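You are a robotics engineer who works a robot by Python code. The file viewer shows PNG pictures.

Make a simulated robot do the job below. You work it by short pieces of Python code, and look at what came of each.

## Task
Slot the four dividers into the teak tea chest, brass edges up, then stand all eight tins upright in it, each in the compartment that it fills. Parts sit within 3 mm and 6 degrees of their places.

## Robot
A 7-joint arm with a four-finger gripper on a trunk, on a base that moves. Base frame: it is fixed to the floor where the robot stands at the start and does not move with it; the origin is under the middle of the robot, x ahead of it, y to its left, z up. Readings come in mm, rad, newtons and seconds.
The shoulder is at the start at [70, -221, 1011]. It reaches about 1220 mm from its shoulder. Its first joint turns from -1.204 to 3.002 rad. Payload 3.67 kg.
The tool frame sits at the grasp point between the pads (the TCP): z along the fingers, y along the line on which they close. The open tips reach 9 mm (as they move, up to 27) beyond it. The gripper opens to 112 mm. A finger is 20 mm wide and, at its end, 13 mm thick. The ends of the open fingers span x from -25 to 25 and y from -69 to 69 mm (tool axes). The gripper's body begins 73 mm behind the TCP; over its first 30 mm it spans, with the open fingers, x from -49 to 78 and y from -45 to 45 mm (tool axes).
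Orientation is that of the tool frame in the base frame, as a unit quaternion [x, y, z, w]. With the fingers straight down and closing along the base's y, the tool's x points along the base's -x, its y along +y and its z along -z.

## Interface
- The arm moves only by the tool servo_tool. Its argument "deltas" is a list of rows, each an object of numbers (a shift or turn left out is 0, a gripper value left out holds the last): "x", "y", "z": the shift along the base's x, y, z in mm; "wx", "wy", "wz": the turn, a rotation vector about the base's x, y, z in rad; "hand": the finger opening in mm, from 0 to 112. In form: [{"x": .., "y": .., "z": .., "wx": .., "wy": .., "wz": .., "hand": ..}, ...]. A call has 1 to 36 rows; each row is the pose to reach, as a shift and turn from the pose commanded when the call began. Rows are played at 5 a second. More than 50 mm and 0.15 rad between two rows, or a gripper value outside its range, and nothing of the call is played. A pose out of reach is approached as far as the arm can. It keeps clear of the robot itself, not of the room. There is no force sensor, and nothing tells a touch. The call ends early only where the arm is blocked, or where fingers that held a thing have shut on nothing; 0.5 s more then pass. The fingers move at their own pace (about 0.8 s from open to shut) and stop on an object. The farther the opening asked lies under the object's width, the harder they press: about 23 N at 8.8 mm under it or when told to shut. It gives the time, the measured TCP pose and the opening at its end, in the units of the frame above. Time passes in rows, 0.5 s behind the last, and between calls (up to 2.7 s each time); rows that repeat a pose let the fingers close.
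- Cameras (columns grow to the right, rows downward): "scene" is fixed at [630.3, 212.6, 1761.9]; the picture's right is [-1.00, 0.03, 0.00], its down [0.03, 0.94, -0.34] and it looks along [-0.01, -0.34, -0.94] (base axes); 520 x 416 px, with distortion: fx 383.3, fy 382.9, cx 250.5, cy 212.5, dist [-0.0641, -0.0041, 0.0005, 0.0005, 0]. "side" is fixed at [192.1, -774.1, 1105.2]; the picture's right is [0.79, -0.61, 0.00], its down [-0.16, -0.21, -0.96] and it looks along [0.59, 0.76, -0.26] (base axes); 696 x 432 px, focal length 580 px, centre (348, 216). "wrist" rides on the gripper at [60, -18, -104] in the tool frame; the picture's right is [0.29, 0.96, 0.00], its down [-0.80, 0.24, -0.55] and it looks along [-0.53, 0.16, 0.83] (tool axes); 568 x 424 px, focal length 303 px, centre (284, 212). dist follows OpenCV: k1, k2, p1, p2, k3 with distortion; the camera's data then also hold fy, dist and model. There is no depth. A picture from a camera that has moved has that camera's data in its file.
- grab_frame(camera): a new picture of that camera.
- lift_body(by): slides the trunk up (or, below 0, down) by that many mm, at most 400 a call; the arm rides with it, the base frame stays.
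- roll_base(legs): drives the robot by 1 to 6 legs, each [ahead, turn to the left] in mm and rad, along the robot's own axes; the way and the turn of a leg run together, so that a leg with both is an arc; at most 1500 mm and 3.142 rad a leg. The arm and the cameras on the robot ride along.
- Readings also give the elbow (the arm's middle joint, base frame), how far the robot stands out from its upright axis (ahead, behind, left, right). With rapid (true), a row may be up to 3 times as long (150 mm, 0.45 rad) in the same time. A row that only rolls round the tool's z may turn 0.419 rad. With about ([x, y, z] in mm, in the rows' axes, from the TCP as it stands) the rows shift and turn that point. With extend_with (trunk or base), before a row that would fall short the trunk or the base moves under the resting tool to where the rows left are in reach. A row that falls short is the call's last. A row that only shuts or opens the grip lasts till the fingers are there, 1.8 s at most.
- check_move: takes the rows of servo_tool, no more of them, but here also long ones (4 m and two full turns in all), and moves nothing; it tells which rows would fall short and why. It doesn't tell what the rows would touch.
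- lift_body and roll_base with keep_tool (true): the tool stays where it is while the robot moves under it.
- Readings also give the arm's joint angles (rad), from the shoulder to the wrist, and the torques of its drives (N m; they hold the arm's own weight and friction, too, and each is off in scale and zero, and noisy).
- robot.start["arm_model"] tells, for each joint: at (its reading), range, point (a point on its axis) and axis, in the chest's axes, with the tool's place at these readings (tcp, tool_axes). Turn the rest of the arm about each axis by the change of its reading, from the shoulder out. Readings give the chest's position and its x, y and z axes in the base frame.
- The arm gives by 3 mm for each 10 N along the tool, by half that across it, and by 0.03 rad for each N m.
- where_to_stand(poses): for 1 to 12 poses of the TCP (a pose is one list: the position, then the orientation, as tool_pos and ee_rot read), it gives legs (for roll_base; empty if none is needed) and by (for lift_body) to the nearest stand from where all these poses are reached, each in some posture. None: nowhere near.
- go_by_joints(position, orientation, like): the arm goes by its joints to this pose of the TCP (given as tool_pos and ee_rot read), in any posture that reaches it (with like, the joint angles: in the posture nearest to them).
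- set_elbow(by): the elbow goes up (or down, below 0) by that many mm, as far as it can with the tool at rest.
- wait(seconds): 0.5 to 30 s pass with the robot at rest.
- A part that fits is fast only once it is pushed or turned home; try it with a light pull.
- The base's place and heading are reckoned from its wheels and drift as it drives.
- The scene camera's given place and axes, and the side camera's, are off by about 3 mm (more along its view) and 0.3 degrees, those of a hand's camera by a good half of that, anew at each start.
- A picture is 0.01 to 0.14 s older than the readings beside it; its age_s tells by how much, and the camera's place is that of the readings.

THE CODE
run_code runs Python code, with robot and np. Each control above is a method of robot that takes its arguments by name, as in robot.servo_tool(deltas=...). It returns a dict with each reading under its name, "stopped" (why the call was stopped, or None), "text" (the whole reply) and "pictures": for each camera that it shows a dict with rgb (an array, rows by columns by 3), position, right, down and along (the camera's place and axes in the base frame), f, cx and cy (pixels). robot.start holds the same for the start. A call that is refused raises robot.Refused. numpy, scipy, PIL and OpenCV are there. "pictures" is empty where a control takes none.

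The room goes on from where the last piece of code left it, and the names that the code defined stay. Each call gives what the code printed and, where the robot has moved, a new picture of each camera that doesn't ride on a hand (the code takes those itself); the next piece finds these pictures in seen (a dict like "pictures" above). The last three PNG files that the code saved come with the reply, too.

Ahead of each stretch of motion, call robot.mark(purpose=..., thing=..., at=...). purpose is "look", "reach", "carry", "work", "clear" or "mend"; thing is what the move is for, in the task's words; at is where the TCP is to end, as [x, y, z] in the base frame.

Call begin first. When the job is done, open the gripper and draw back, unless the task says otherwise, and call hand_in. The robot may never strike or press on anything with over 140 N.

Request:
begin()

```text
The code runs in /workdir/runs/start0.
time_s: 0.0
tool_pos: [584.5, -446.5, 1060.4]
ee_rot: [0.0, 1.0, -0.001, 0.0]
width: 112.0
joint angles: [2.96, 0.075, -0.407, 1.951, 0.005, -0.993, -0.415]
joint torques: [23.03, -11.27, -1.5, -15.42, -0.13, -0.1, 0.29]
elbow: [197.4, -274.4, 1512.4]
trunk travel left (down, up): [-459.0, 381.0]
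robot x, y, heading: [-2.0, -0.2, 0.0]
stands out: [649.0, 280.0, 300.0, 524.0]
chest position: [-0.4, -1.5, 1010.6]
chest axes: [[1.0, 0.0, -0.0001], [0.0, 1.0, 0.0004], [0.0001, -0.0004, 1.0]]
at 0 s; pictures: scene, side
```

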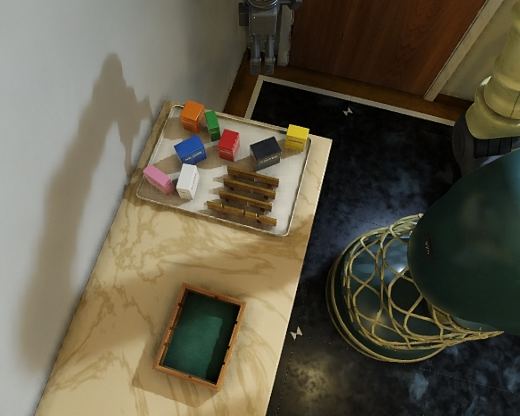

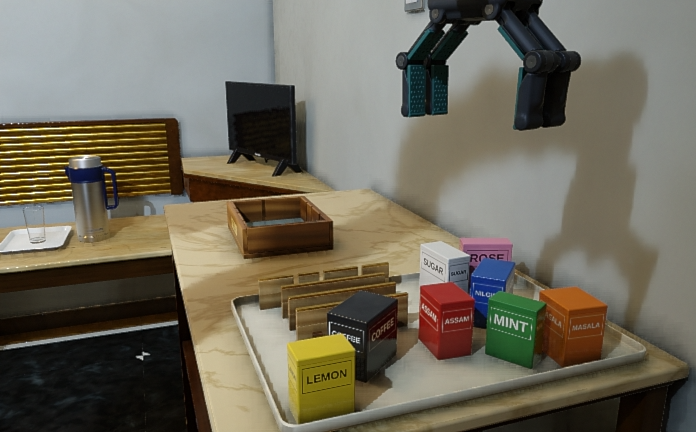

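```python
from PIL import Image
import cv2, json
print(robot.start.keys())
print(robot.start['arm_model'])
P=robot.start['pictures']
for k,v in P.items():
    print(k,{a:b for a,b in v.items() if a!='rgb'})
def save(rgb,name,box=None,s=3):
    im=Image.fromarray(np.asarray(rgb).astype(np.uint8))
    if box: im=im.crop(box)
    im=im.resize((int(im.width*s),int(im.height*s)),Image.BICUBIC)
    im.save(name)
w=robot.grab_frame(camera='wrist')
print(w.keys()); 
w0=w['pictures']['wrist']
print({a:b for a,b in w0.items() if a!='rgb'})
save(P['scene']['rgb'],'a.png',(120,80,340,260),5)
save(P['scene']['rgb'],'b.png',(130,265,270,405),7)
save(w0['rgb'],'c.png',None,2)
```

```text
dict_keys(['stopped', 'text', 'time_s', 'tool_pos', 'ee_rot', 'width', 'joint angles', 'joint torques', 'elbow', 'trunk travel left (down, up)', 'robot x, y, heading', 'stands out', 'chest position', 'chest axes', 'pictures', 'arm_model'])
{'at': [2.9599, 0.07453, -0.40666, 1.95128, 0.00436, -0.99327, -0.41591], 'range': [[-1.15192, 2.96706], [-0.40143, 2.56563], [-2.56563, 2.56563], [0.03491, 2.51327], [-2.86234, 2.86234], [-2.00713, 2.00713], [-3.00197, 3.00197]], 'point': [[69.9, -135.8, 0.1], [69.9, -221.1, 0.2], [98.0, -232.6, 153.2], [196.3, -274.0, 503.1], [332.4, -333.9, 450.1], [582.8, -444.5, 272.2], [582.8, -444.6, 217.2]], 'axis': [[0.0, -1.0, 0.0004], [0.9836, -0.0001, -0.1806], [0.1801, -0.0741, 0.9809], [0.4013, 0.9159, -0.0045], [0.767, -0.3387, -0.545], [-0.4035, -0.915, 0.0008], [0.0008, -0.0012, -1.0]], 'slides': [False, False, False, False, False, False, False], 'tcp': [583.0, -444.8, 50.7], 'tool_axes': [[-1.0, -0.0006, -0.0008], [-0.0006, 1.0, -0.0012], [0.0008, -0.0012, -1.0]]}
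scene {'position': array([ 630.3,  212.6, 1761.9]), 'right': array([-0.9995,  0.0316,  0.    ]), 'down': array([ 0.0297,  0.9385, -0.344 ]), 'along': array([-0.0109, -0.3438, -0.939 ]), 'f': 383.3, 'cx': 250.5, 'cy': 212.5, 'fy': 382.9, 'dist': array([-0.0641, -0.0041,  0.0005,  0.0005,  0.    ]), 'model': 'radial', 'age_s': 0.096}
wrist {'position': array([ 524.8, -463.3, 1165.3]), 'right': array([-2.895e-01,  9.571e-01,  7.000e-04]), 'down': array([0.7965, 0.2404, 0.5548]), 'along': array([ 0.531 ,  0.1612, -0.8319]), 'f': 303.1, 'cx': 284.0, 'cy': 212.0, 'age_s': 0.095}
side {'position': array([ 192.1, -774.1, 1105.2]), 'right': array([ 0.792 , -0.6105,  0.    ]), 'down': array([-0.1607, -0.2085, -0.9647]), 'along': array([ 0.589 ,  0.7641, -0.2632]), 'f': 579.8, 'cx': 348.0, 'cy': 216.0, 'age_s': 0.088}
dict_keys(['stopped', 'text', 'taken', 'pictures'])
{'position': array([ 524.8, -463.3, 1165.3]), 'right': array([-2.895e-01,  9.571e-01,  7.000e-04]), 'down': array([0.7965, 0.2404, 0.5548]), 'along': array([ 0.531 ,  0.1612, -0.8319]), 'f': 303.1, 'cx': 284.0, 'cy': 212.0, 'age_s': 0.095}
at 0 s; pictures: a.png, b.png, c.png
```

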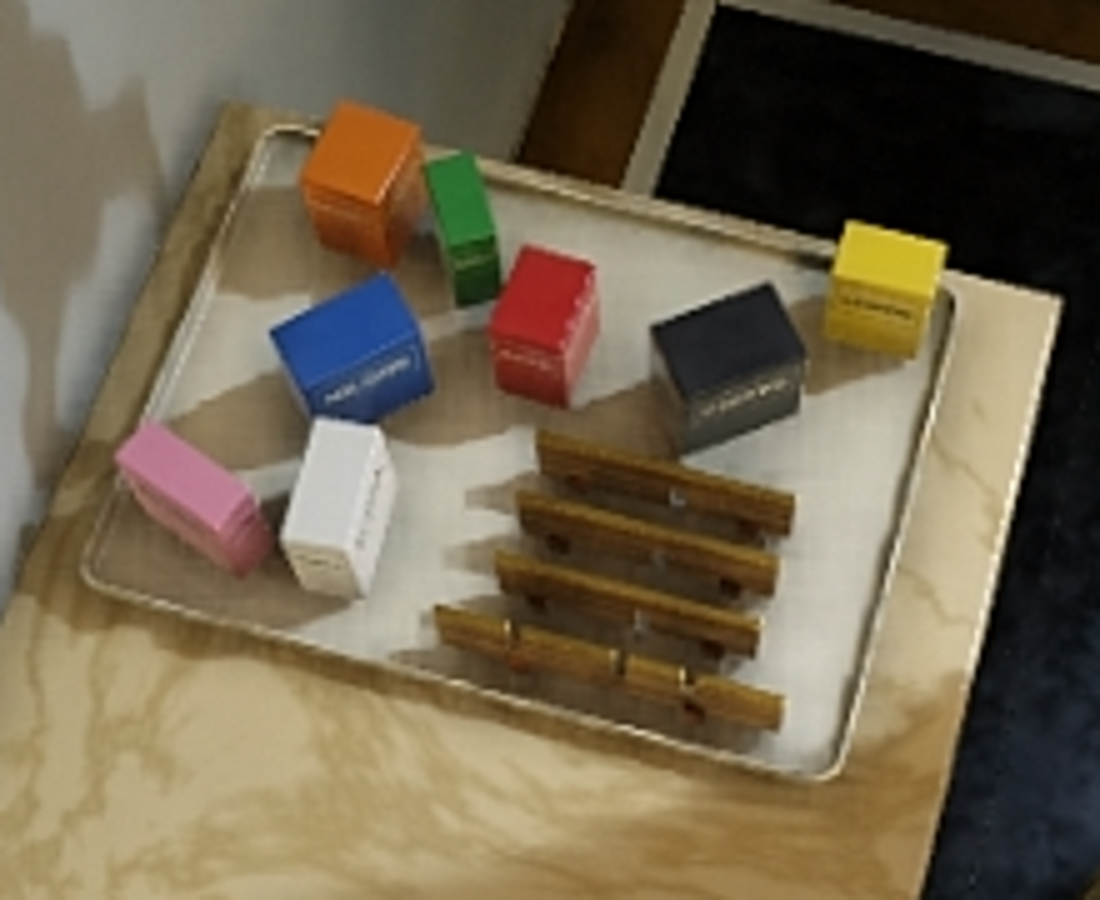

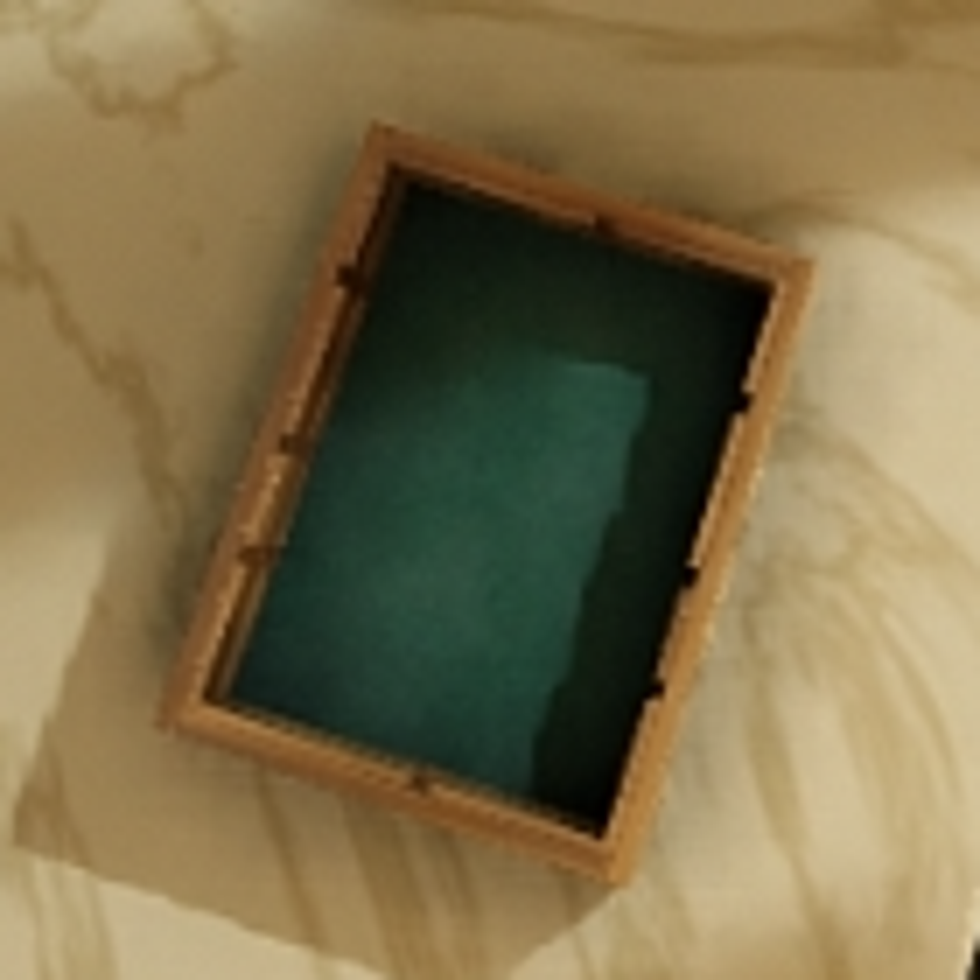

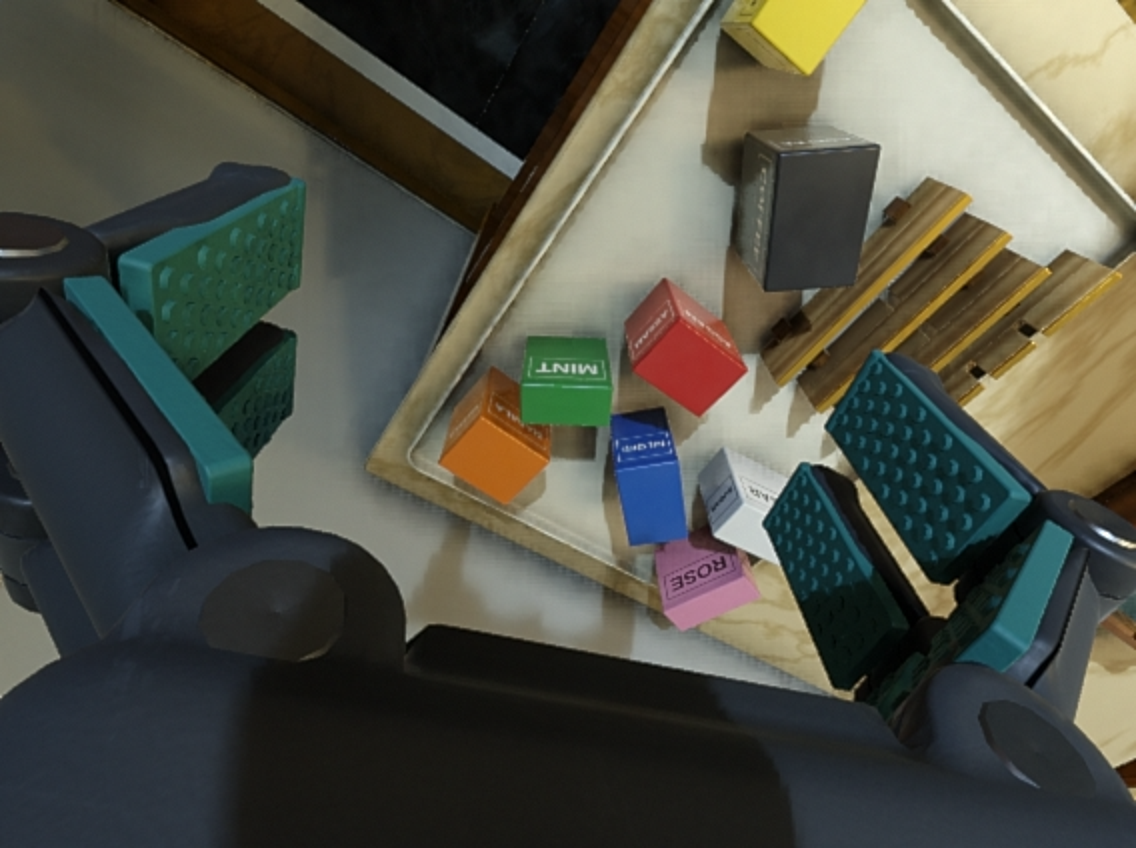

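```python
def avg(cam,n=6):
    fs=[robot.grab_frame(camera=cam)['pictures'][cam] for i in range(n)]
    c=dict(fs[-1]); c['rgb']=np.mean([f['rgb'].astype(float) for f in fs],0); return c
S0=avg('scene');D0=avg('side');W0=avg('wrist')
def ray(c,u,v):
    x=(u-c['cx'])/c['f']; y=(v-c['cy'])/c.get('fy',c['f'])
    if 'dist' in c:
        K=np.array([[c['f'],0,c['cx']],[0,c['fy'],c['cy']],[0,0,1]])
        x,y=cv2.undistortPoints(np.array([[[u,v]]],float),K,np.array(c['dist'],float))[0,0]
    d=np.array(c['along'])+x*np.array(c['right'])+y*np.array(c['down'])
    return np.array(c['position'],float),d/np.linalg.norm(d)
def proj(c,p):
    p=np.asarray(p,float)
    q=p-np.array(c['position'])
    z=q@np.array(c['along']); x=q@np.array(c['right'])/z; y=q@np.array(c['down'])/z
    if 'dist' in c:
        k1,k2,p1,p2,k3=c['dist']; r2=x*x+y*y; g=1+k1*r2+k2*r2*r2+k3*r2**3
        x,y=x*g+2*p1*x*y+p2*(r2+2*x*x), y*g+p1*(r2+2*y*y)+2*p2*x*y
    return np.stack([c['cx']+c['f']*x,c['cy']+c.get('fy',c['f'])*y],-1)
def onz(c,u,v,z):
    o,d=ray(c,u,v); return o+d*(z-o[2])/d[2]
def tri(*obs):
    A=np.zeros((3,3));b=np.zeros(3);R=[]
    for c,u,v in obs:
        o,d=ray(c,u,v); M=np.eye(3)-np.outer(d,d);A+=M;b+=M@o;R.append((o,M))
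    p=np.linalg.solve(A,b)
    return p,[round(float(np.linalg.norm(M@(p-o))),1) for o,M in R]
from PIL import ImageDraw
def view(c,name,box,s,lines=None,pts=None,gam=1.0,grid=True):
    rgb=255*(np.clip(np.asarray(c['rgb'],float),0,255)/255)**gam
    im=Image.fromarray(rgb.astype(np.uint8)).crop(box)
    im=im.resize((im.width*s,im.height*s),Image.BICUBIC)
    d=ImageDraw.Draw(im)
    f=lambda uv:((uv[0]-box[0]+0.5)*s,(uv[1]-box[1]+0.5)*s)
    if grid:
        st=10 if s>=4 else 20
        for u in range((box[0]//st+1)*st,box[2],st):
            x=f((u,0))[0]; d.line([(x,0),(x,8)],fill=(255,255,0)); d.text((x-8,9),str(u),fill=(255,255,0))
        for v in range((box[1]//st+1)*st,box[3],st):
            y=f((0,v))[1]; d.line([(0,y),(8,y)],fill=(255,255,0)); d.text((10,y-5),str(v),fill=(255,255,0))
    for a,b in (lines or []):
        d.line([f(proj(c,a)),f(proj(c,b))],fill=(0,255,255))
    for p in (pts if pts is not None else []):
        x,y=f(proj(c,p)); d.ellipse([x-2,y-2,x+2,y+2],outline=(255,0,255))
    im.save(name)
np.set_printoptions(precision=2,suppress=True,linewidth=150)
view(D0,'a.png',(240,240,440,432),6)
view(D0,'b.png',(215,180,345,270),8)
view(D0,'c.png',(400,225,630,385),5)
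```

```text
at 0 s; pictures: a.png, b.png, c.png
```

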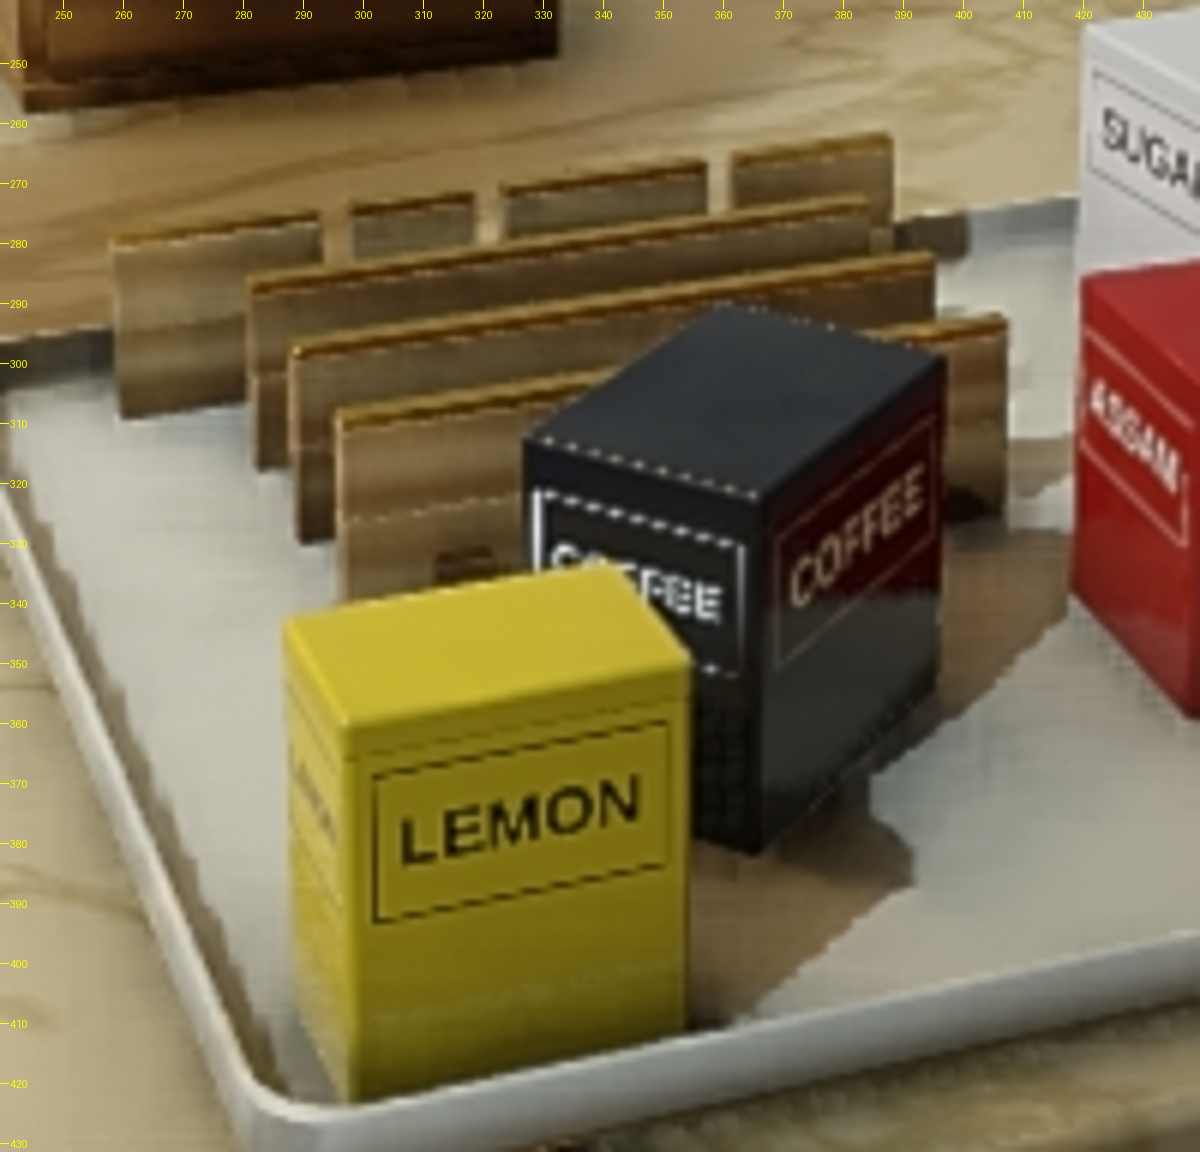

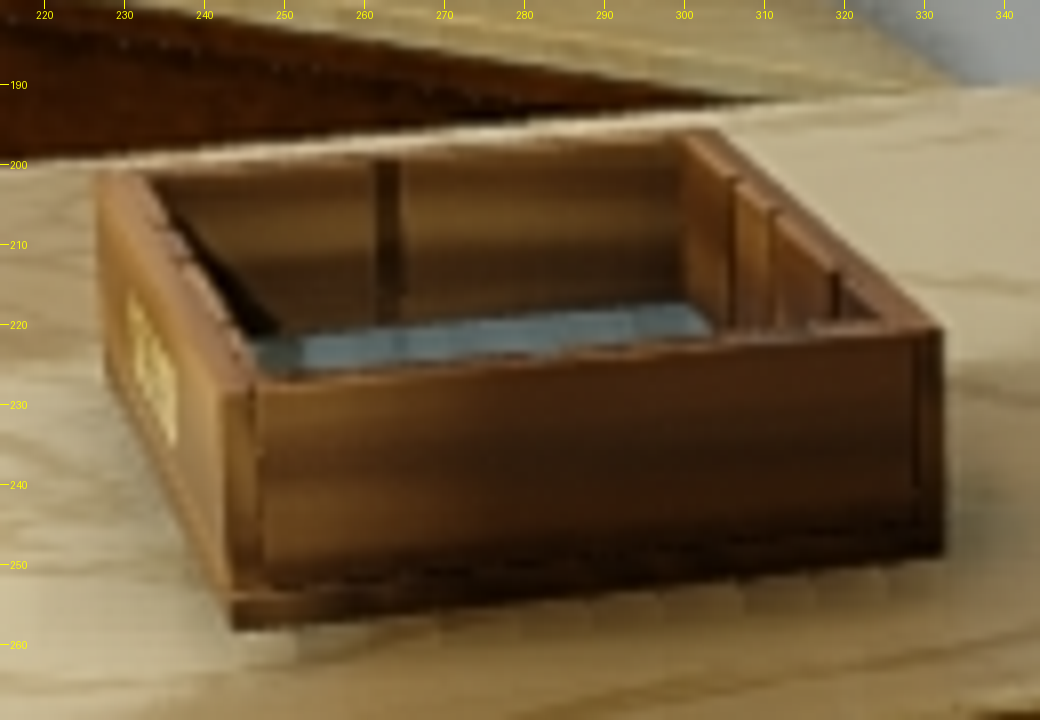

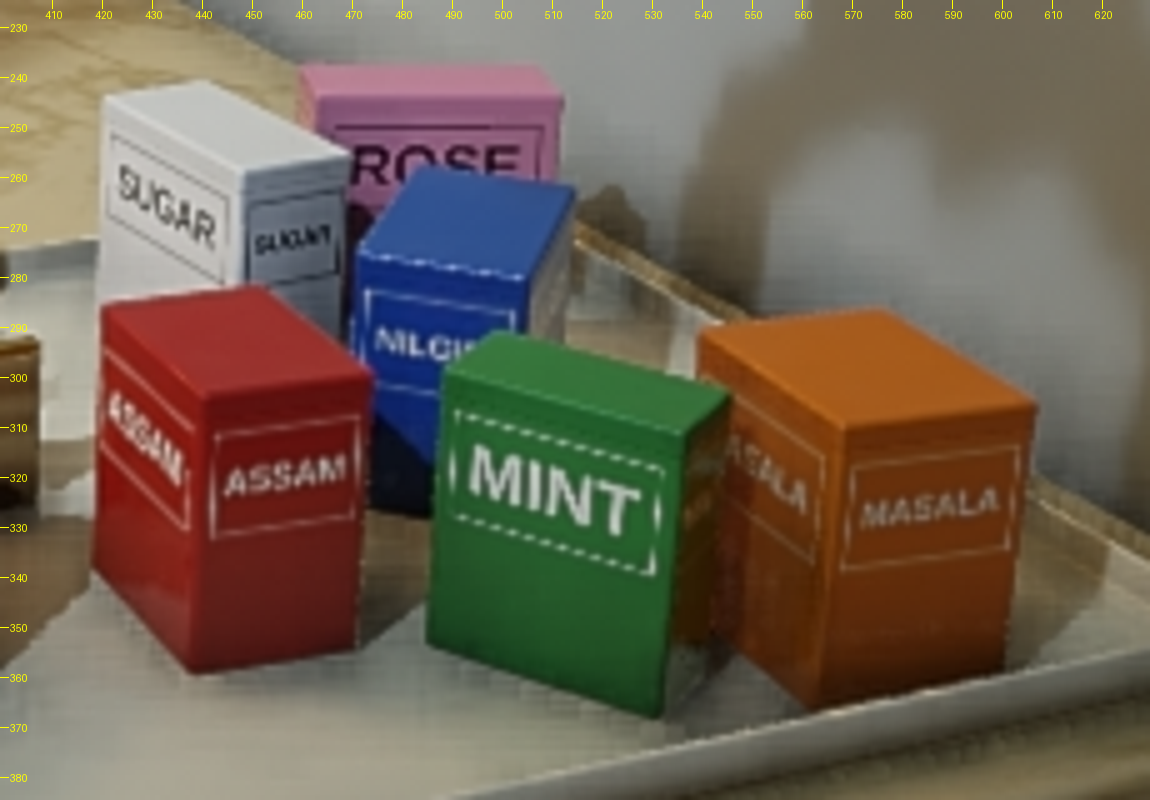

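```python
view(S0,'a.png',(135,92,255,212),9)
view(S0,'b.png',(200,115,320,235),9)
view(W0,'c.png',(210,125,400,325),6)
```

```text
at 0 s; pictures: a.png, b.png, c.png
```

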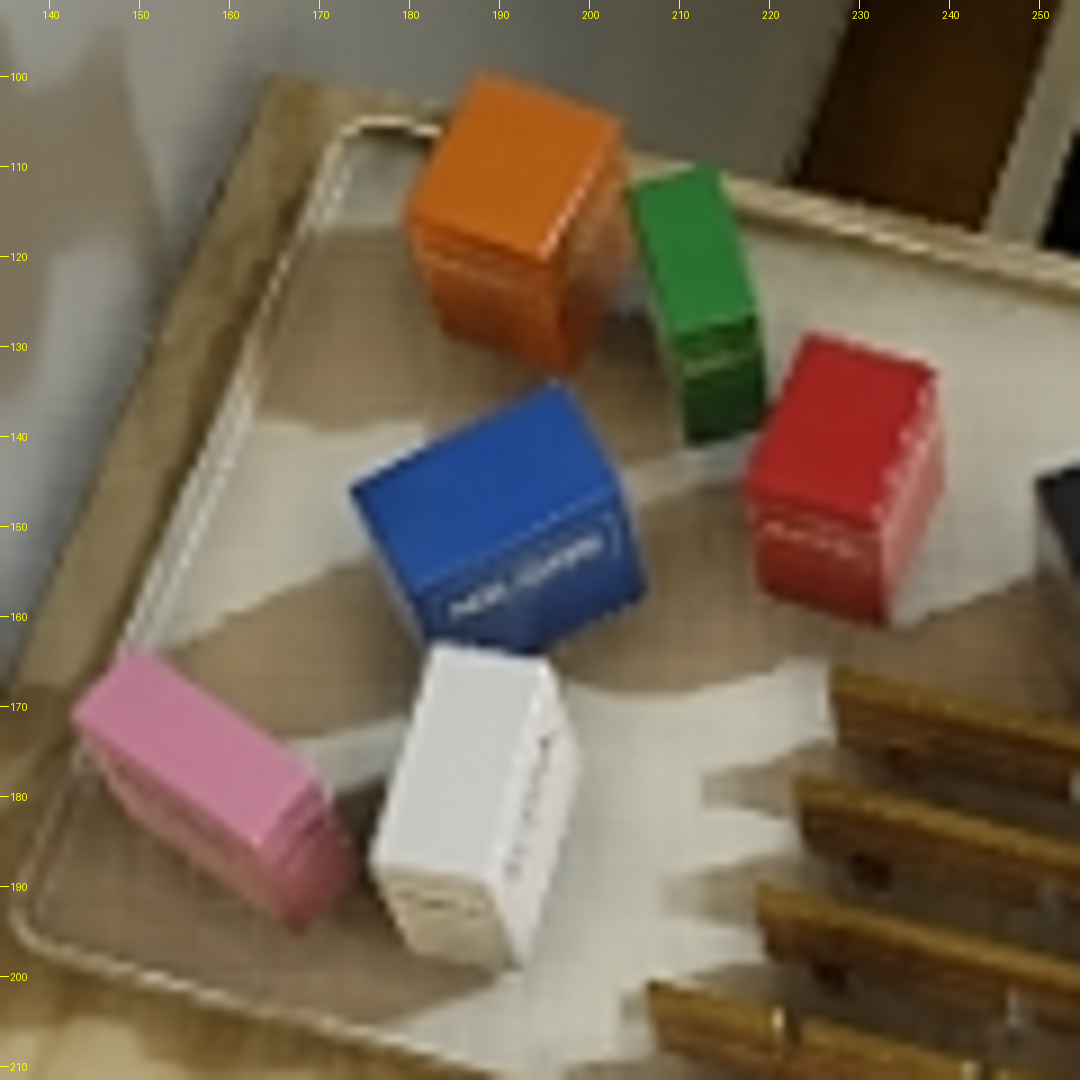

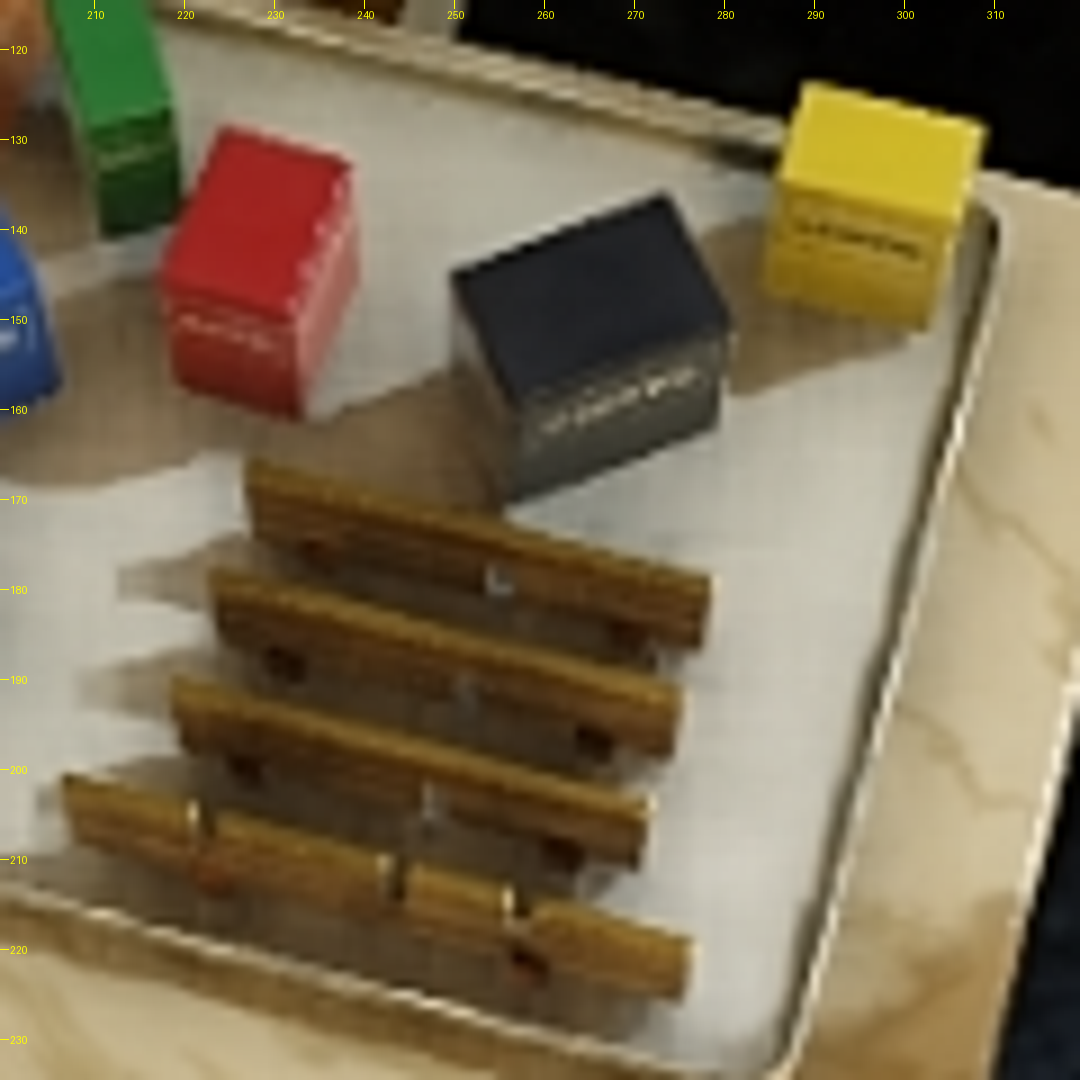

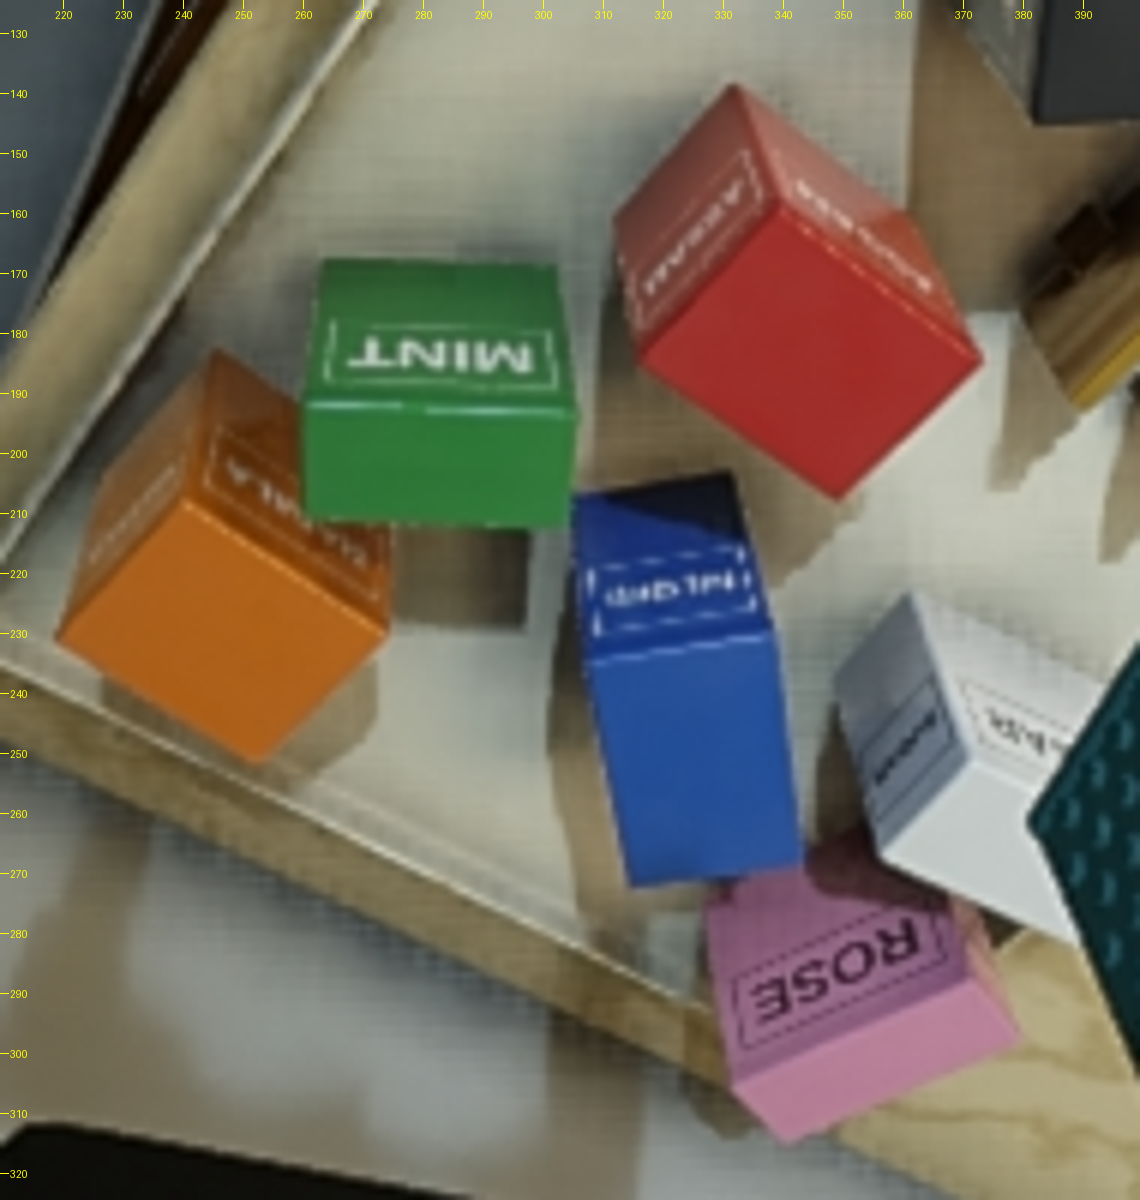

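```python
view(W0,'a.png',(350,0,568,215),5)
view(S0,'b.png',(145,275,255,400),9,gam=0.7)
```

```text
at 0 s; pictures: a.png, b.png
```

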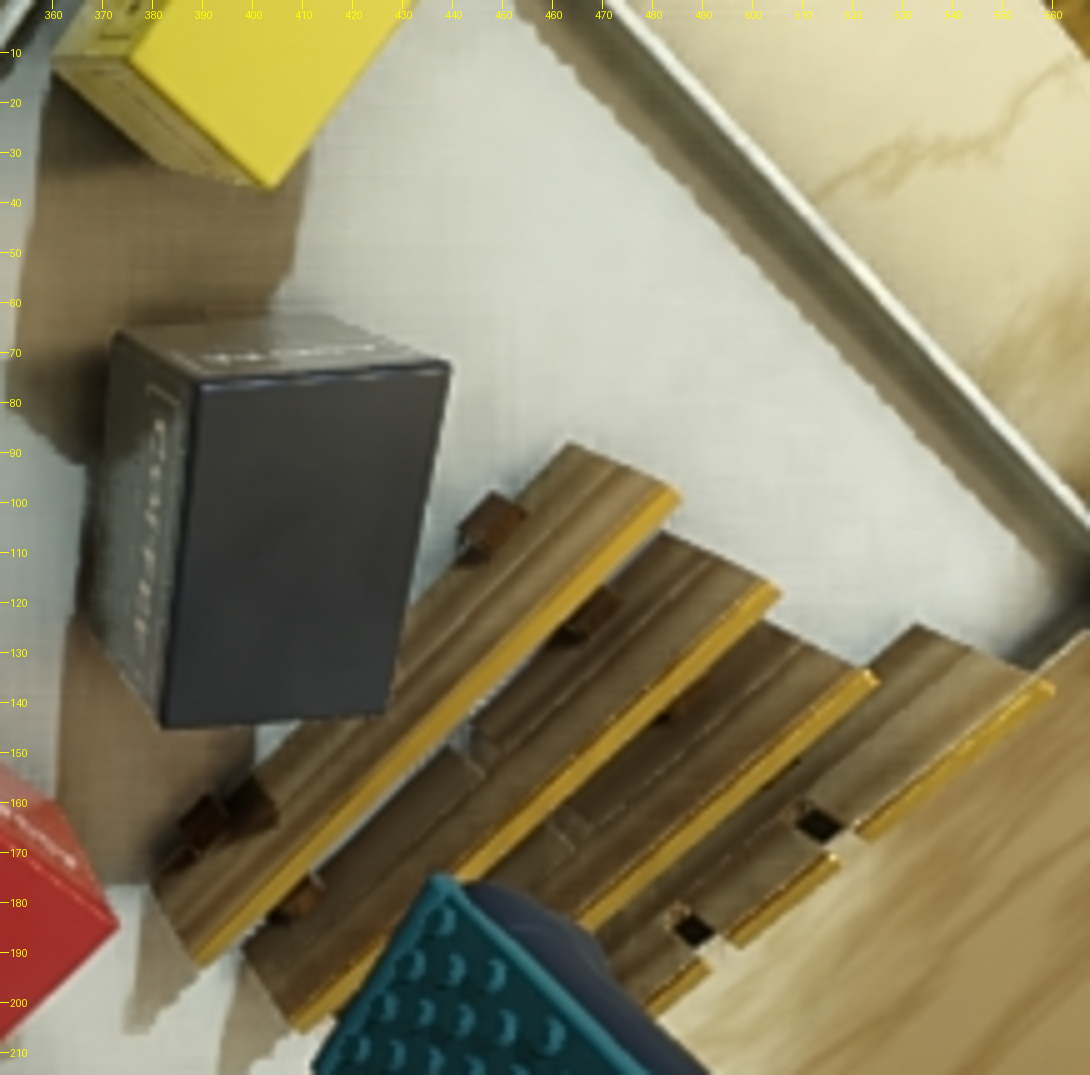

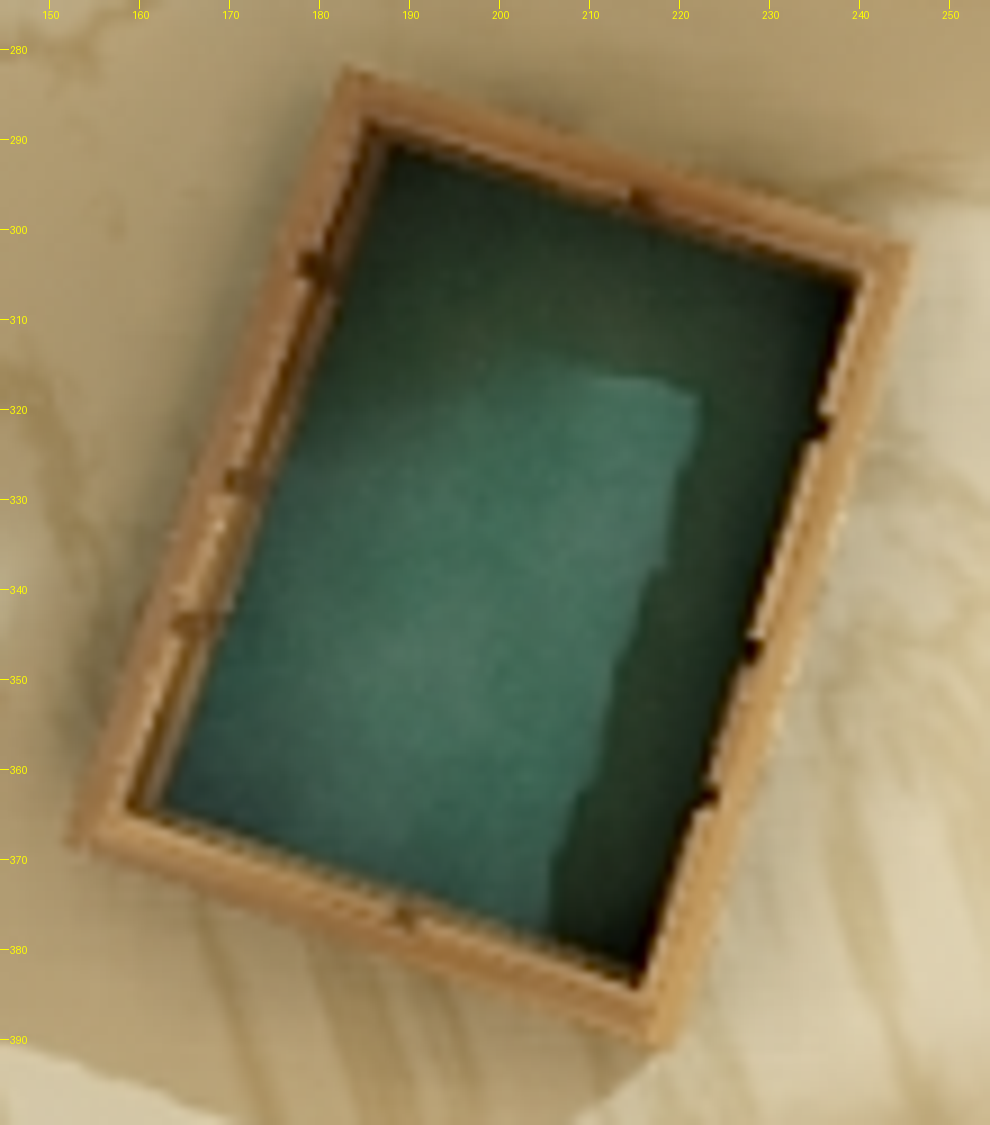

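```python
from scipy.optimize import least_squares
from scipy.spatial.transform import Rotation as Ro
def view(c,name,box,s,lines=None,pts=None,gam=1.0,grid=True):
    rgb=255*(np.clip(np.asarray(c['rgb'],float),0,255)/255)**gam
    im=Image.fromarray(rgb.astype(np.uint8)).crop(box)
    im=im.resize((im.width*s,im.height*s),Image.BICUBIC)
    d=ImageDraw.Draw(im)
    f=lambda uv:((uv[0]-box[0])*s,(uv[1]-box[1])*s)
    for a,b in (lines or []):
        d.line([f(proj(c,a)),f(proj(c,b))],fill=(0,255,255))
    for p in (pts if pts is not None else []):
        x,y=f(proj(c,p)); d.ellipse([x-2,y-2,x+2,y+2],outline=(255,0,255))
    im.save(name)
def px(b,L): return [(b[0]+x/b[2],b[1]+y/b[2]) for x,y in L]
sa=(135,92,9);sb=(200,115,9);dc=(400,225,5);da=(240,240,6);wc=(210,125,6);wa=(350,0,5);sc=(145,275,9);db=(215,180,8)
O={ # name: list of (cam, top pts, bottom pts)
'orange':[('S',px(sa,[(480,72),(622,120),(546,255),(404,207)]),px(sa,[(578,375),(438,330)])),('D',px(dc,[(697,328),(880,308),(1038,402),(840,428)]),px(dc,[(815,710)])),('W',px(wc,[(54,638),(186,499),(390,633),(258,765)]),px(wc,[(217,349)]))],
'green':[('S',px(sa,[(630,184),(714,164),(757,312),(670,333)]),px(sa,[(688,446),(768,428)])),('D',px(dc,[(492,331),(733,393),(684,433),(441,366)]),px(dc,[(426,643),(660,720)])),('W',px(wc,[(302,403),(579,412),(574,528),(305,520)]),px(wc,[(323,258),(556,264)]))],
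'blue':[('S',px(sa,[(349,488),(560,381),(619,484),(408,592)]),px(sa,[(648,597)])),('D',px(dc,[(425,166),(577,187),(527,278),(357,252)]),[]),('W',px(wc,[(590,662),(774,634),(804,864),(630,888)]),px(wc,[(732,471)]))],
'red':[('S',px(sa,[(808,331),(937,369),(875,520),(743,482)]),px(sa,[(888,627),(765,592)])),('D',px(dc,[(101,305),(258,284),(374,372),(206,396)]),px(dc,[(92,567),(193,674),(358,648)])),('W',px(wc,[(638,360),(780,206),(985,359),(838,502)]),px(wc,[(735,83),(613,218)]))],
'pink':[('S',px(sa,[(134,648),(320,777),(260,847),(71,714)]),px(sa,[(298,937),(356,872)])),('D',px(dc,[(298,66),(537,64),(565,97),(318,100)]),[]),('W',px(wc,[(729,1087),(968,980),(1021,1040),(787,1143)]),[])],
'white':[('S',px(sa,[(433,644),(548,658),(487,880),(370,865)]),px(sa,[(523,968),(410,953)])),('D',px(dc,[(103,98),(205,80),(350,152),(243,173)]),[]),('W',px(wc,[(880,855),(972,756)]),px(wc,[(913,592),(834,682)]))],
'yellow':[('S',px(sb,[(805,82),(988,125),(957,221),(774,175)]),px(sb,[(926,332),(760,291)])),('D',px(da,[(282,620),(610,563),(693,660),(346,724)]),[]),('W',px(wa,[(130,60),(272,190)]),px(wa,[(53,70)]))],
'black':[('S',px(sb,[(449,273),(664,192),(731,323),(511,405)]),px(sb,[(508,503),(720,425)])),('D',px(da,[(523,437),(725,301),(947,357),(760,497)]),px(da,[(757,857),(938,690)])),('W',px(wa,[(196,381),(451,364),(385,714),(162,729)]),px(wa,[(115,333)]))],
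'chest':[('S',px(sc,[(346,65),(915,246),(668,1052),(64,845)]),[]),('D',px(db,[(95,172),(712,128),(943,327),(222,392)]),px(db,[(233,632),(945,553)]))],
}
C0={'S':S0,'D':D0,'W':W0}
print(tri((S0,*O['red'][0][1][1]),(D0,*O['red'][1][1][3]),(W0,*O['red'][2][1][1])))
print(tri((D0,*O['red'][1][2][1]),(W0,*O['red'][2][2][0])))
print(tri((S0,*O['chest'][0][1][0]),(D0,*O['chest'][1][1][2])))
print(tri((S0,*O['chest'][0][1][1]),(D0,*O['chest'][1][1][3])))
DV={'s1a':[('S',px(sb,[(712,582)])),('D',px(da,[(337,413)])),('W',px(wa,[(677,490)]))],
's1b':[('S',px(sb,[(247,464)])),('D',px(da,[(1004,317)])),('W',px(wa,[(198,963)]))],
's2a':[('S',px(sb,[(682,693)])),('D',px(da,[(291,347)])),('W',px(wa,[(776,587)]))],
's2b':[('S',px(sb,[(210,572)])),('D',px(da,[(934,257)])),('W',px(wa,[(295,1027)]))],
's3a':[('S',px(sb,[(650,805)])),('D',px(da,[(249,281)])),('W',px(wa,[(875,676)]))],
's3b':[('S',px(sb,[(172,682)])),('D',px(da,[(868,199)]))],
'La':[('S',px(sb,[(692,944)])),('D',px(da,[(110,240)])),('W',px(wa,[(1050,684)]))],
'Lb':[('S',px(sb,[(64,779)])),('D',px(da,[(890,137)]))]}
for k,v in DV.items(): print(k,tri(*[(C0[c],*p[0]) for c,p in v]))
```

```text
(array([ 643.53, -360.6 ,  839.19]), [1.3, 1.3, 1.3])
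(array([ 645.86, -357.61,  766.21]), [0.3, 0.3])
(array([789.91,  45.65, 819.46]), [0.5, 0.5])
(array([635.6 ,  98.93, 819.43]), [0.4, 0.4])
s1a (array([ 537.56, -225.81,  814.28]), [1.5, 1.7, 0.9])
s1b (array([ 677.98, -270.29,  813.93]), [1.3, 1.4, 1.1])
s2a (array([ 548.94, -189.95,  813.59]), [1.3, 1.7, 1.3])
s2b (array([ 689.43, -234.69,  813.32]), [1.2, 0.9, 1.0])
s3a (array([ 560.16, -154.09,  814.3 ]), [1.4, 1.7, 1.4])
s3b (array([ 701.23, -199.33,  813.06]), [0.8, 0.8])
La (array([ 549.81, -110.94,  812.79]), [1.5, 1.8, 1.2])
Lb (array([ 733.79, -169.56,  812.61]), [0.3, 0.3])
at 0 s; pictures: none, as the robot has not moved
```

```python
def adj(c,x):
    c=dict(c); R=Ro.from_rotvec(x[3:6]).as_matrix()
    c['position']=np.array(c['position'])+x[:3]
    for k in('right','down','along'): c[k]=R@np.array(c[k])
    return c
SG=np.array([[1,1],[-1,1],[-1,-1],[1,-1]])
def corners(b,z,sh=0):
    x,y,th,l,w=b[:5]; R=np.array([[np.cos(th),-np.sin(th)],[np.sin(th),np.cos(th)]])
    p=(SG*np.array([l-sh,w-sh])/2)@R.T+[x,y]
    return np.c_[p,np.full(4,z)]
names=list(O); B={}
for n in names:
    z=819.5 if n=='chest' else 839
    p=np.array([onz(S0,*uv,z) for uv in O[n][0][1]])[:,:2]
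    e1=(p[1]-p[0]+p[2]-p[3])/2; e2=(p[2]-p[1]+p[3]-p[0])/2
    if np.linalg.norm(e1)<np.linalg.norm(e2): e1,e2=e2,e1
    B[n]=[*p.mean(0),np.arctan2(e1[1],e1[0])%np.pi,np.linalg.norm(e1),np.linalg.norm(e2)]
obs=[]
for i,n in enumerate(names):
    for c,t,b in O[n]:
        for lv,L in((0,t),(1,b)):
            z=([819.5,762] if n=='chest' else [839,766])[lv]
            pr=proj(C0[c],corners(B[n],z))
            for uv in L:
                dd=np.linalg.norm(pr-uv,axis=1); obs.append((i,c,lv,int(dd.argmin()),np.array(uv)))
dvn=list(DV)
x0=np.r_[np.zeros(18),839,766,819.5,762,0.5,np.concatenate([B[n] for n in names]),np.concatenate([tri(*[(C0[c],*p[0]) for c,p in DV[k]])[0] for k in dvn])]
def res(x):
    C={k:adj(C0[k],x[6*i:6*i+6]) for i,k in enumerate('SDW')}
    r=[]
    for i,c,lv,j,uv in obs:
        z=x[18+lv+(2 if names[i]=='chest' else 0)]
        r+=list((proj(C[c],corners(x[23+5*i:28+5*i],z,x[22]*lv*(names[i]!='chest'))[j])-uv)/0.4)
    for i,k in enumerate(dvn):
        for c,p in DV[k]: r+=list((proj(C[c],x[68+3*i:71+3*i])-p[0])/0.5)
    for i,s in enumerate([1,1,.55]):
        r+=list(x[6*i:6*i+3]/(2.5*s))+list(x[6*i+3:6*i+6]/(0.004*s))
    return np.array(r)
sol=least_squares(res,x0); x=sol.x
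print(np.std(sol.fun)); print(x[:18].reshape(3,6)*[1,1,1,57.3,57.3,57.3]); print(x[18:23])
for i,n in enumerate(names):
    B[n]=x[23+5*i:28+5*i].copy(); print(n,B[n]*[1,1,57.3,1,1])
DP=dict(zip(dvn,x[68:].reshape(-1,3)))
for k in ['s1','s2','s3','L']:
    a,b=DP[k+'a'],DP[k+'b']; print(k,(a+b)/2,np.linalg.norm(a-b),np.degrees(np.arctan2(*(b-a)[1::-1])))
XC={k:x[6*i:6*i+6].copy() for i,k in enumerate('SDW')}
S1,D1,W1=[adj(C0[k],XC[k]) for k in 'SDW']
ch=B['chest']; eu=np.array([np.cos(ch[2]),np.sin(ch[2]),0]); ev=np.array([-eu[1],eu[0],0]); c0=np.array([ch[0],ch[1],x[20]])
for nm,L in dict(inner=[(367,118),(862,280),(640,992),(124,808)],gl=[(312,266),(234,479),(184,625)],gr=[(820,427),(753,650),(708,797)],ge=[(641,196),(404,917)]).items():
    print(nm,[np.round([(onz(S1,*uv,x[20])-c0)@e for e in(eu,ev)],1) for uv in px(sc,L)])
a,b=DP['La'],DP['Lb']; e=(b-a)/np.linalg.norm(b-a); m=(a+b)/2; nn=np.cross(e,[0,0,1])
def onplane(c,u,v,p,n):
    o,d=ray(c,u,v); return o+d*((p-o)@n)/(d@n)
print('L notches',[round((onplane(D1,*uv,m,nn)-m)@e,1) for uv in px(da,[(110,240),(322,215),(349,206),(474,195),(502,188),(708,163),(731,156),(890,137)])])
for k,uv in zip(['s1','s2','s3'],px(sb,[(498,580),(466,692),(432,803)])):
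    m=(DP[k+'a']+DP[k+'b'])/2; q=onplane(S1,*uv,m,nn); print(k,(q-m)@e,q)
```

```text
0.6981458390369522
[[-0.43  0.59  0.1   0.18  0.   -0.02]
 [ 1.05  0.26 -0.3   0.02  0.04  0.09]
 [-0.19 -0.26  0.06 -0.04  0.17 -0.05]]
[837.17 767.14 818.17 763.71   0.81]
orange [ 776.85 -439.34   66.88   56.94   49.91]
green [ 719.25 -405.58  104.57   57.48   28.72]
blue [ 782.24 -322.26   27.41   72.94   42.22]
red [ 673.2  -339.94   69.96   56.72   42.88]
pink [ 867.24 -238.29  142.71   72.93   29.48]
white [ 787.06 -229.22   77.25   72.78   36.09]
yellow [ 479.55 -357.81  163.56   57.01   35.91]
black [ 571.46 -309.59   21.11   72.9    49.71]
chest [746.96 175.14  71.11 210.89 163.76]
s1 [ 607.45 -246.21  812.08] 147.8819048807143 -17.642369614850985
s2 [ 618.94 -210.31  811.42] 147.75456271339206 -17.97858365800878
s3 [ 630.61 -174.05  811.96] 148.74799669028317 -17.68639406569633
L [ 641.75 -137.58  811.06] 194.0165437577466 -17.651187487699318
inner [array([-93.8, -71.1]), array([-92.4,  70.9]), array([94.1, 70.7]), array([ 92.3, -70.3])]
gl [array([-52. , -71.6]), array([  6.4, -72.1]), array([ 45.1, -71.5])]
gr [array([-52.5,  71.8]), array([ 6.5, 72.4]), array([44.4, 72.5])]
ge [array([-96.1,   7.1]), array([95.2,  7.6])]
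L notches [np.float64(-97.2), np.float64(-47.2), np.float64(-40.7), np.float64(-10.1), np.float64(-3.2), np.float64(49.2), np.float64(55.2), np.float64(97.3)]
s1 -6.525888031227657 [ 601.35 -244.27  774.06]
s2 -6.786196697351772 [ 612.6  -208.3   769.39]
s3 -6.75527608169919 [ 624.31 -172.04  767.84]
at 0 s; pictures: none, as the robot has not moved
```

```python
R0=Ro.from_quat([0,1,0,0])
def Rz(psi): return Ro.from_rotvec([0,0,np.radians(psi)])*R0
def yawof(R):
    ex=R.as_matrix()[:,0]; return np.degrees(np.arctan2(-ex[1],-ex[0]))
st=dict(p=np.array(robot.start['tool_pos'],float),R=Ro.from_quat(robot.start['ee_rot']),psi=0.0,h=112.0,last=robot.start,tilt=np.zeros(3))
def plan(wps,vmax=42,wmax=0.135,acc=14,rad=35,vend=None):
    # wps: list of (pos,psi,hand); rounded corners, eased speed
    Q=[np.r_[st['p'],st['psi'],st['h']]]
    for p,psi,h in wps: Q.append(np.r_[p,Q[-1][3] if psi is None else psi,Q[-1][4] if h is None else h])
    Q=np.array(Q); k=vmax/np.degrees(wmax)
    dist=lambda a,b:max(np.linalg.norm((a-b)[:3]),abs((a-b)[3])*k,1e-6)
    pts=[Q[0]]
    for i in range(1,len(Q)-1):
        d0,d1=dist(Q[i-1],Q[i]),dist(Q[i],Q[i+1]); rr=rad[i-1] if hasattr(rad,'__len__') else rad
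        a=Q[i]+(Q[i-1]-Q[i])*min(rr/d0,.5); b=Q[i]+(Q[i+1]-Q[i])*min(1.5*rr/d1,.5)
        for t in np.linspace(0,1,15): pts.append((1-t)**2*a+2*t*(1-t)*Q[i]+t*t*b)
    pts.append(Q[-1]); pts=np.array(pts)
    s=np.r_[0,np.cumsum([dist(a,b) for a,b in zip(pts[:-1],pts[1:])])]; L=s[-1]
    ss=np.linspace(0,L,2001); sm=(ss[1:]+ss[:-1])/2
    v=np.minimum(vmax,np.minimum(np.sqrt(2*acc*sm),np.sqrt(2*(vend or acc)*(L-sm))))
    t=np.r_[0,np.cumsum(np.diff(ss)/v)]; n=max(1,int(np.ceil(t[-1])))
    si=np.interp(np.arange(1,n+1)*t[-1]/n,t,ss)
    return np.stack([np.interp(si,s,pts[:,j]) for j in range(5)],1)
def torows(T,tilt=None):
    rows=[]; t0=st['tilt']; t1=t0 if tilt is None else np.array(tilt,float); hl=st['h']
    for i,q in enumerate(T):
        tl=t0+(t1-t0)*(i+1)/len(T)
        w=(Ro.from_rotvec(tl)*Rz(q[3])*st['R'].inv()).as_rotvec(); d=q[:3]-st['p']
        r=dict(x=d[0],y=d[1],z=d[2],wx=w[0],wy=w[1],wz=w[2])
        hq=q[4]
        if abs(hq-T[-1][4])<4: hq=T[-1][4]
        if abs(hq-hl)>=3.5: r['hand']=hq; hl=hq
        rows.append({a:float(b) for a,b in r.items()})
    return rows,t1
def report(r):
    st['last']=r; R=Ro.from_quat(r['ee_rot'])
    print('t',r['time_s'],'pos',np.array(r['tool_pos']),'err',np.array(r['tool_pos'])-st['p'],'yaw %.2f'%yawof(R),'roterr(deg)',np.degrees((R*Rz(st['psi']).inv()).as_rotvec()),'w',r['width'],'stopped',r['stopped'])
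    print('   q',r['joint angles'],'tau',r['joint torques'],'base',r['robot x, y, heading'],r['chest position'])
def go(wps,tilt=None,**kw):
    T=plan(wps,**kw); rows,t1=torows(T,tilt)
    r=robot.servo_tool(deltas=rows)
    st.update(p=T[-1][:3].copy(),psi=T[-1][3],h=T[-1][4],tilt=t1,R=Ro.from_rotvec(t1)*Rz(T[-1][3]))
    report(r)
    if r['stopped']: print(r['text']); raise RuntimeError('stopped')
    return r
def hand(h):
    r=robot.servo_tool(deltas=[dict(hand=float(h))]); st['h']=float(h); report(r); return r
Lm=(DP['La']+DP['Lb'])/2
T=np.array([[Lm[0],Lm[1],880,-17.65,26],[Lm[0],Lm[1],815,-17.65,26],[690,20,920,-60,26],[740,178,900,-108.9,26],[740,178,820,-108.9,26]])
print(robot.check_move(deltas=torows(T)[0])['text'])
print(plan([([Lm[0],Lm[1]-15,925],-17.65,26),([Lm[0],Lm[1],880],None,None)]))
# wall/table far edge
for uv in [(165,100),(100,260),(45,412)]: print(onz(S1,*uv,764))
view(D0,'a.png',(385,0,595,140),5)
```

```text
every row is in reach
[[ 585.8  -439.85 1057.33   -0.4   110.05]
 [ 589.44 -421.14 1048.72   -1.52  104.58]
 [ 595.43 -390.38 1034.55   -3.37   95.58]
 [ 602.61 -353.51 1017.56   -5.58   84.79]
 [ 609.8  -316.64 1000.58   -7.8    74.  ]
 [ 616.98 -279.77  983.59  -10.01   63.21]
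 [ 624.16 -242.9   966.61  -12.23   52.43]
 [ 631.34 -206.03  949.62  -14.44   41.64]
 [ 638.33 -169.64  931.62  -16.6    31.13]
 [ 641.69 -146.8   906.8   -17.63   26.1 ]
 [ 641.75 -139.93  887.06  -17.65   26.  ]
 [ 641.75 -137.58  880.    -17.65   26.  ]]
[ 873.95 -532.54  764.  ]
[1025.63  -26.18  764.  ]
[1130.03  347.22  764.  ]
at 0 s; pictures: scene, side, a.png
```

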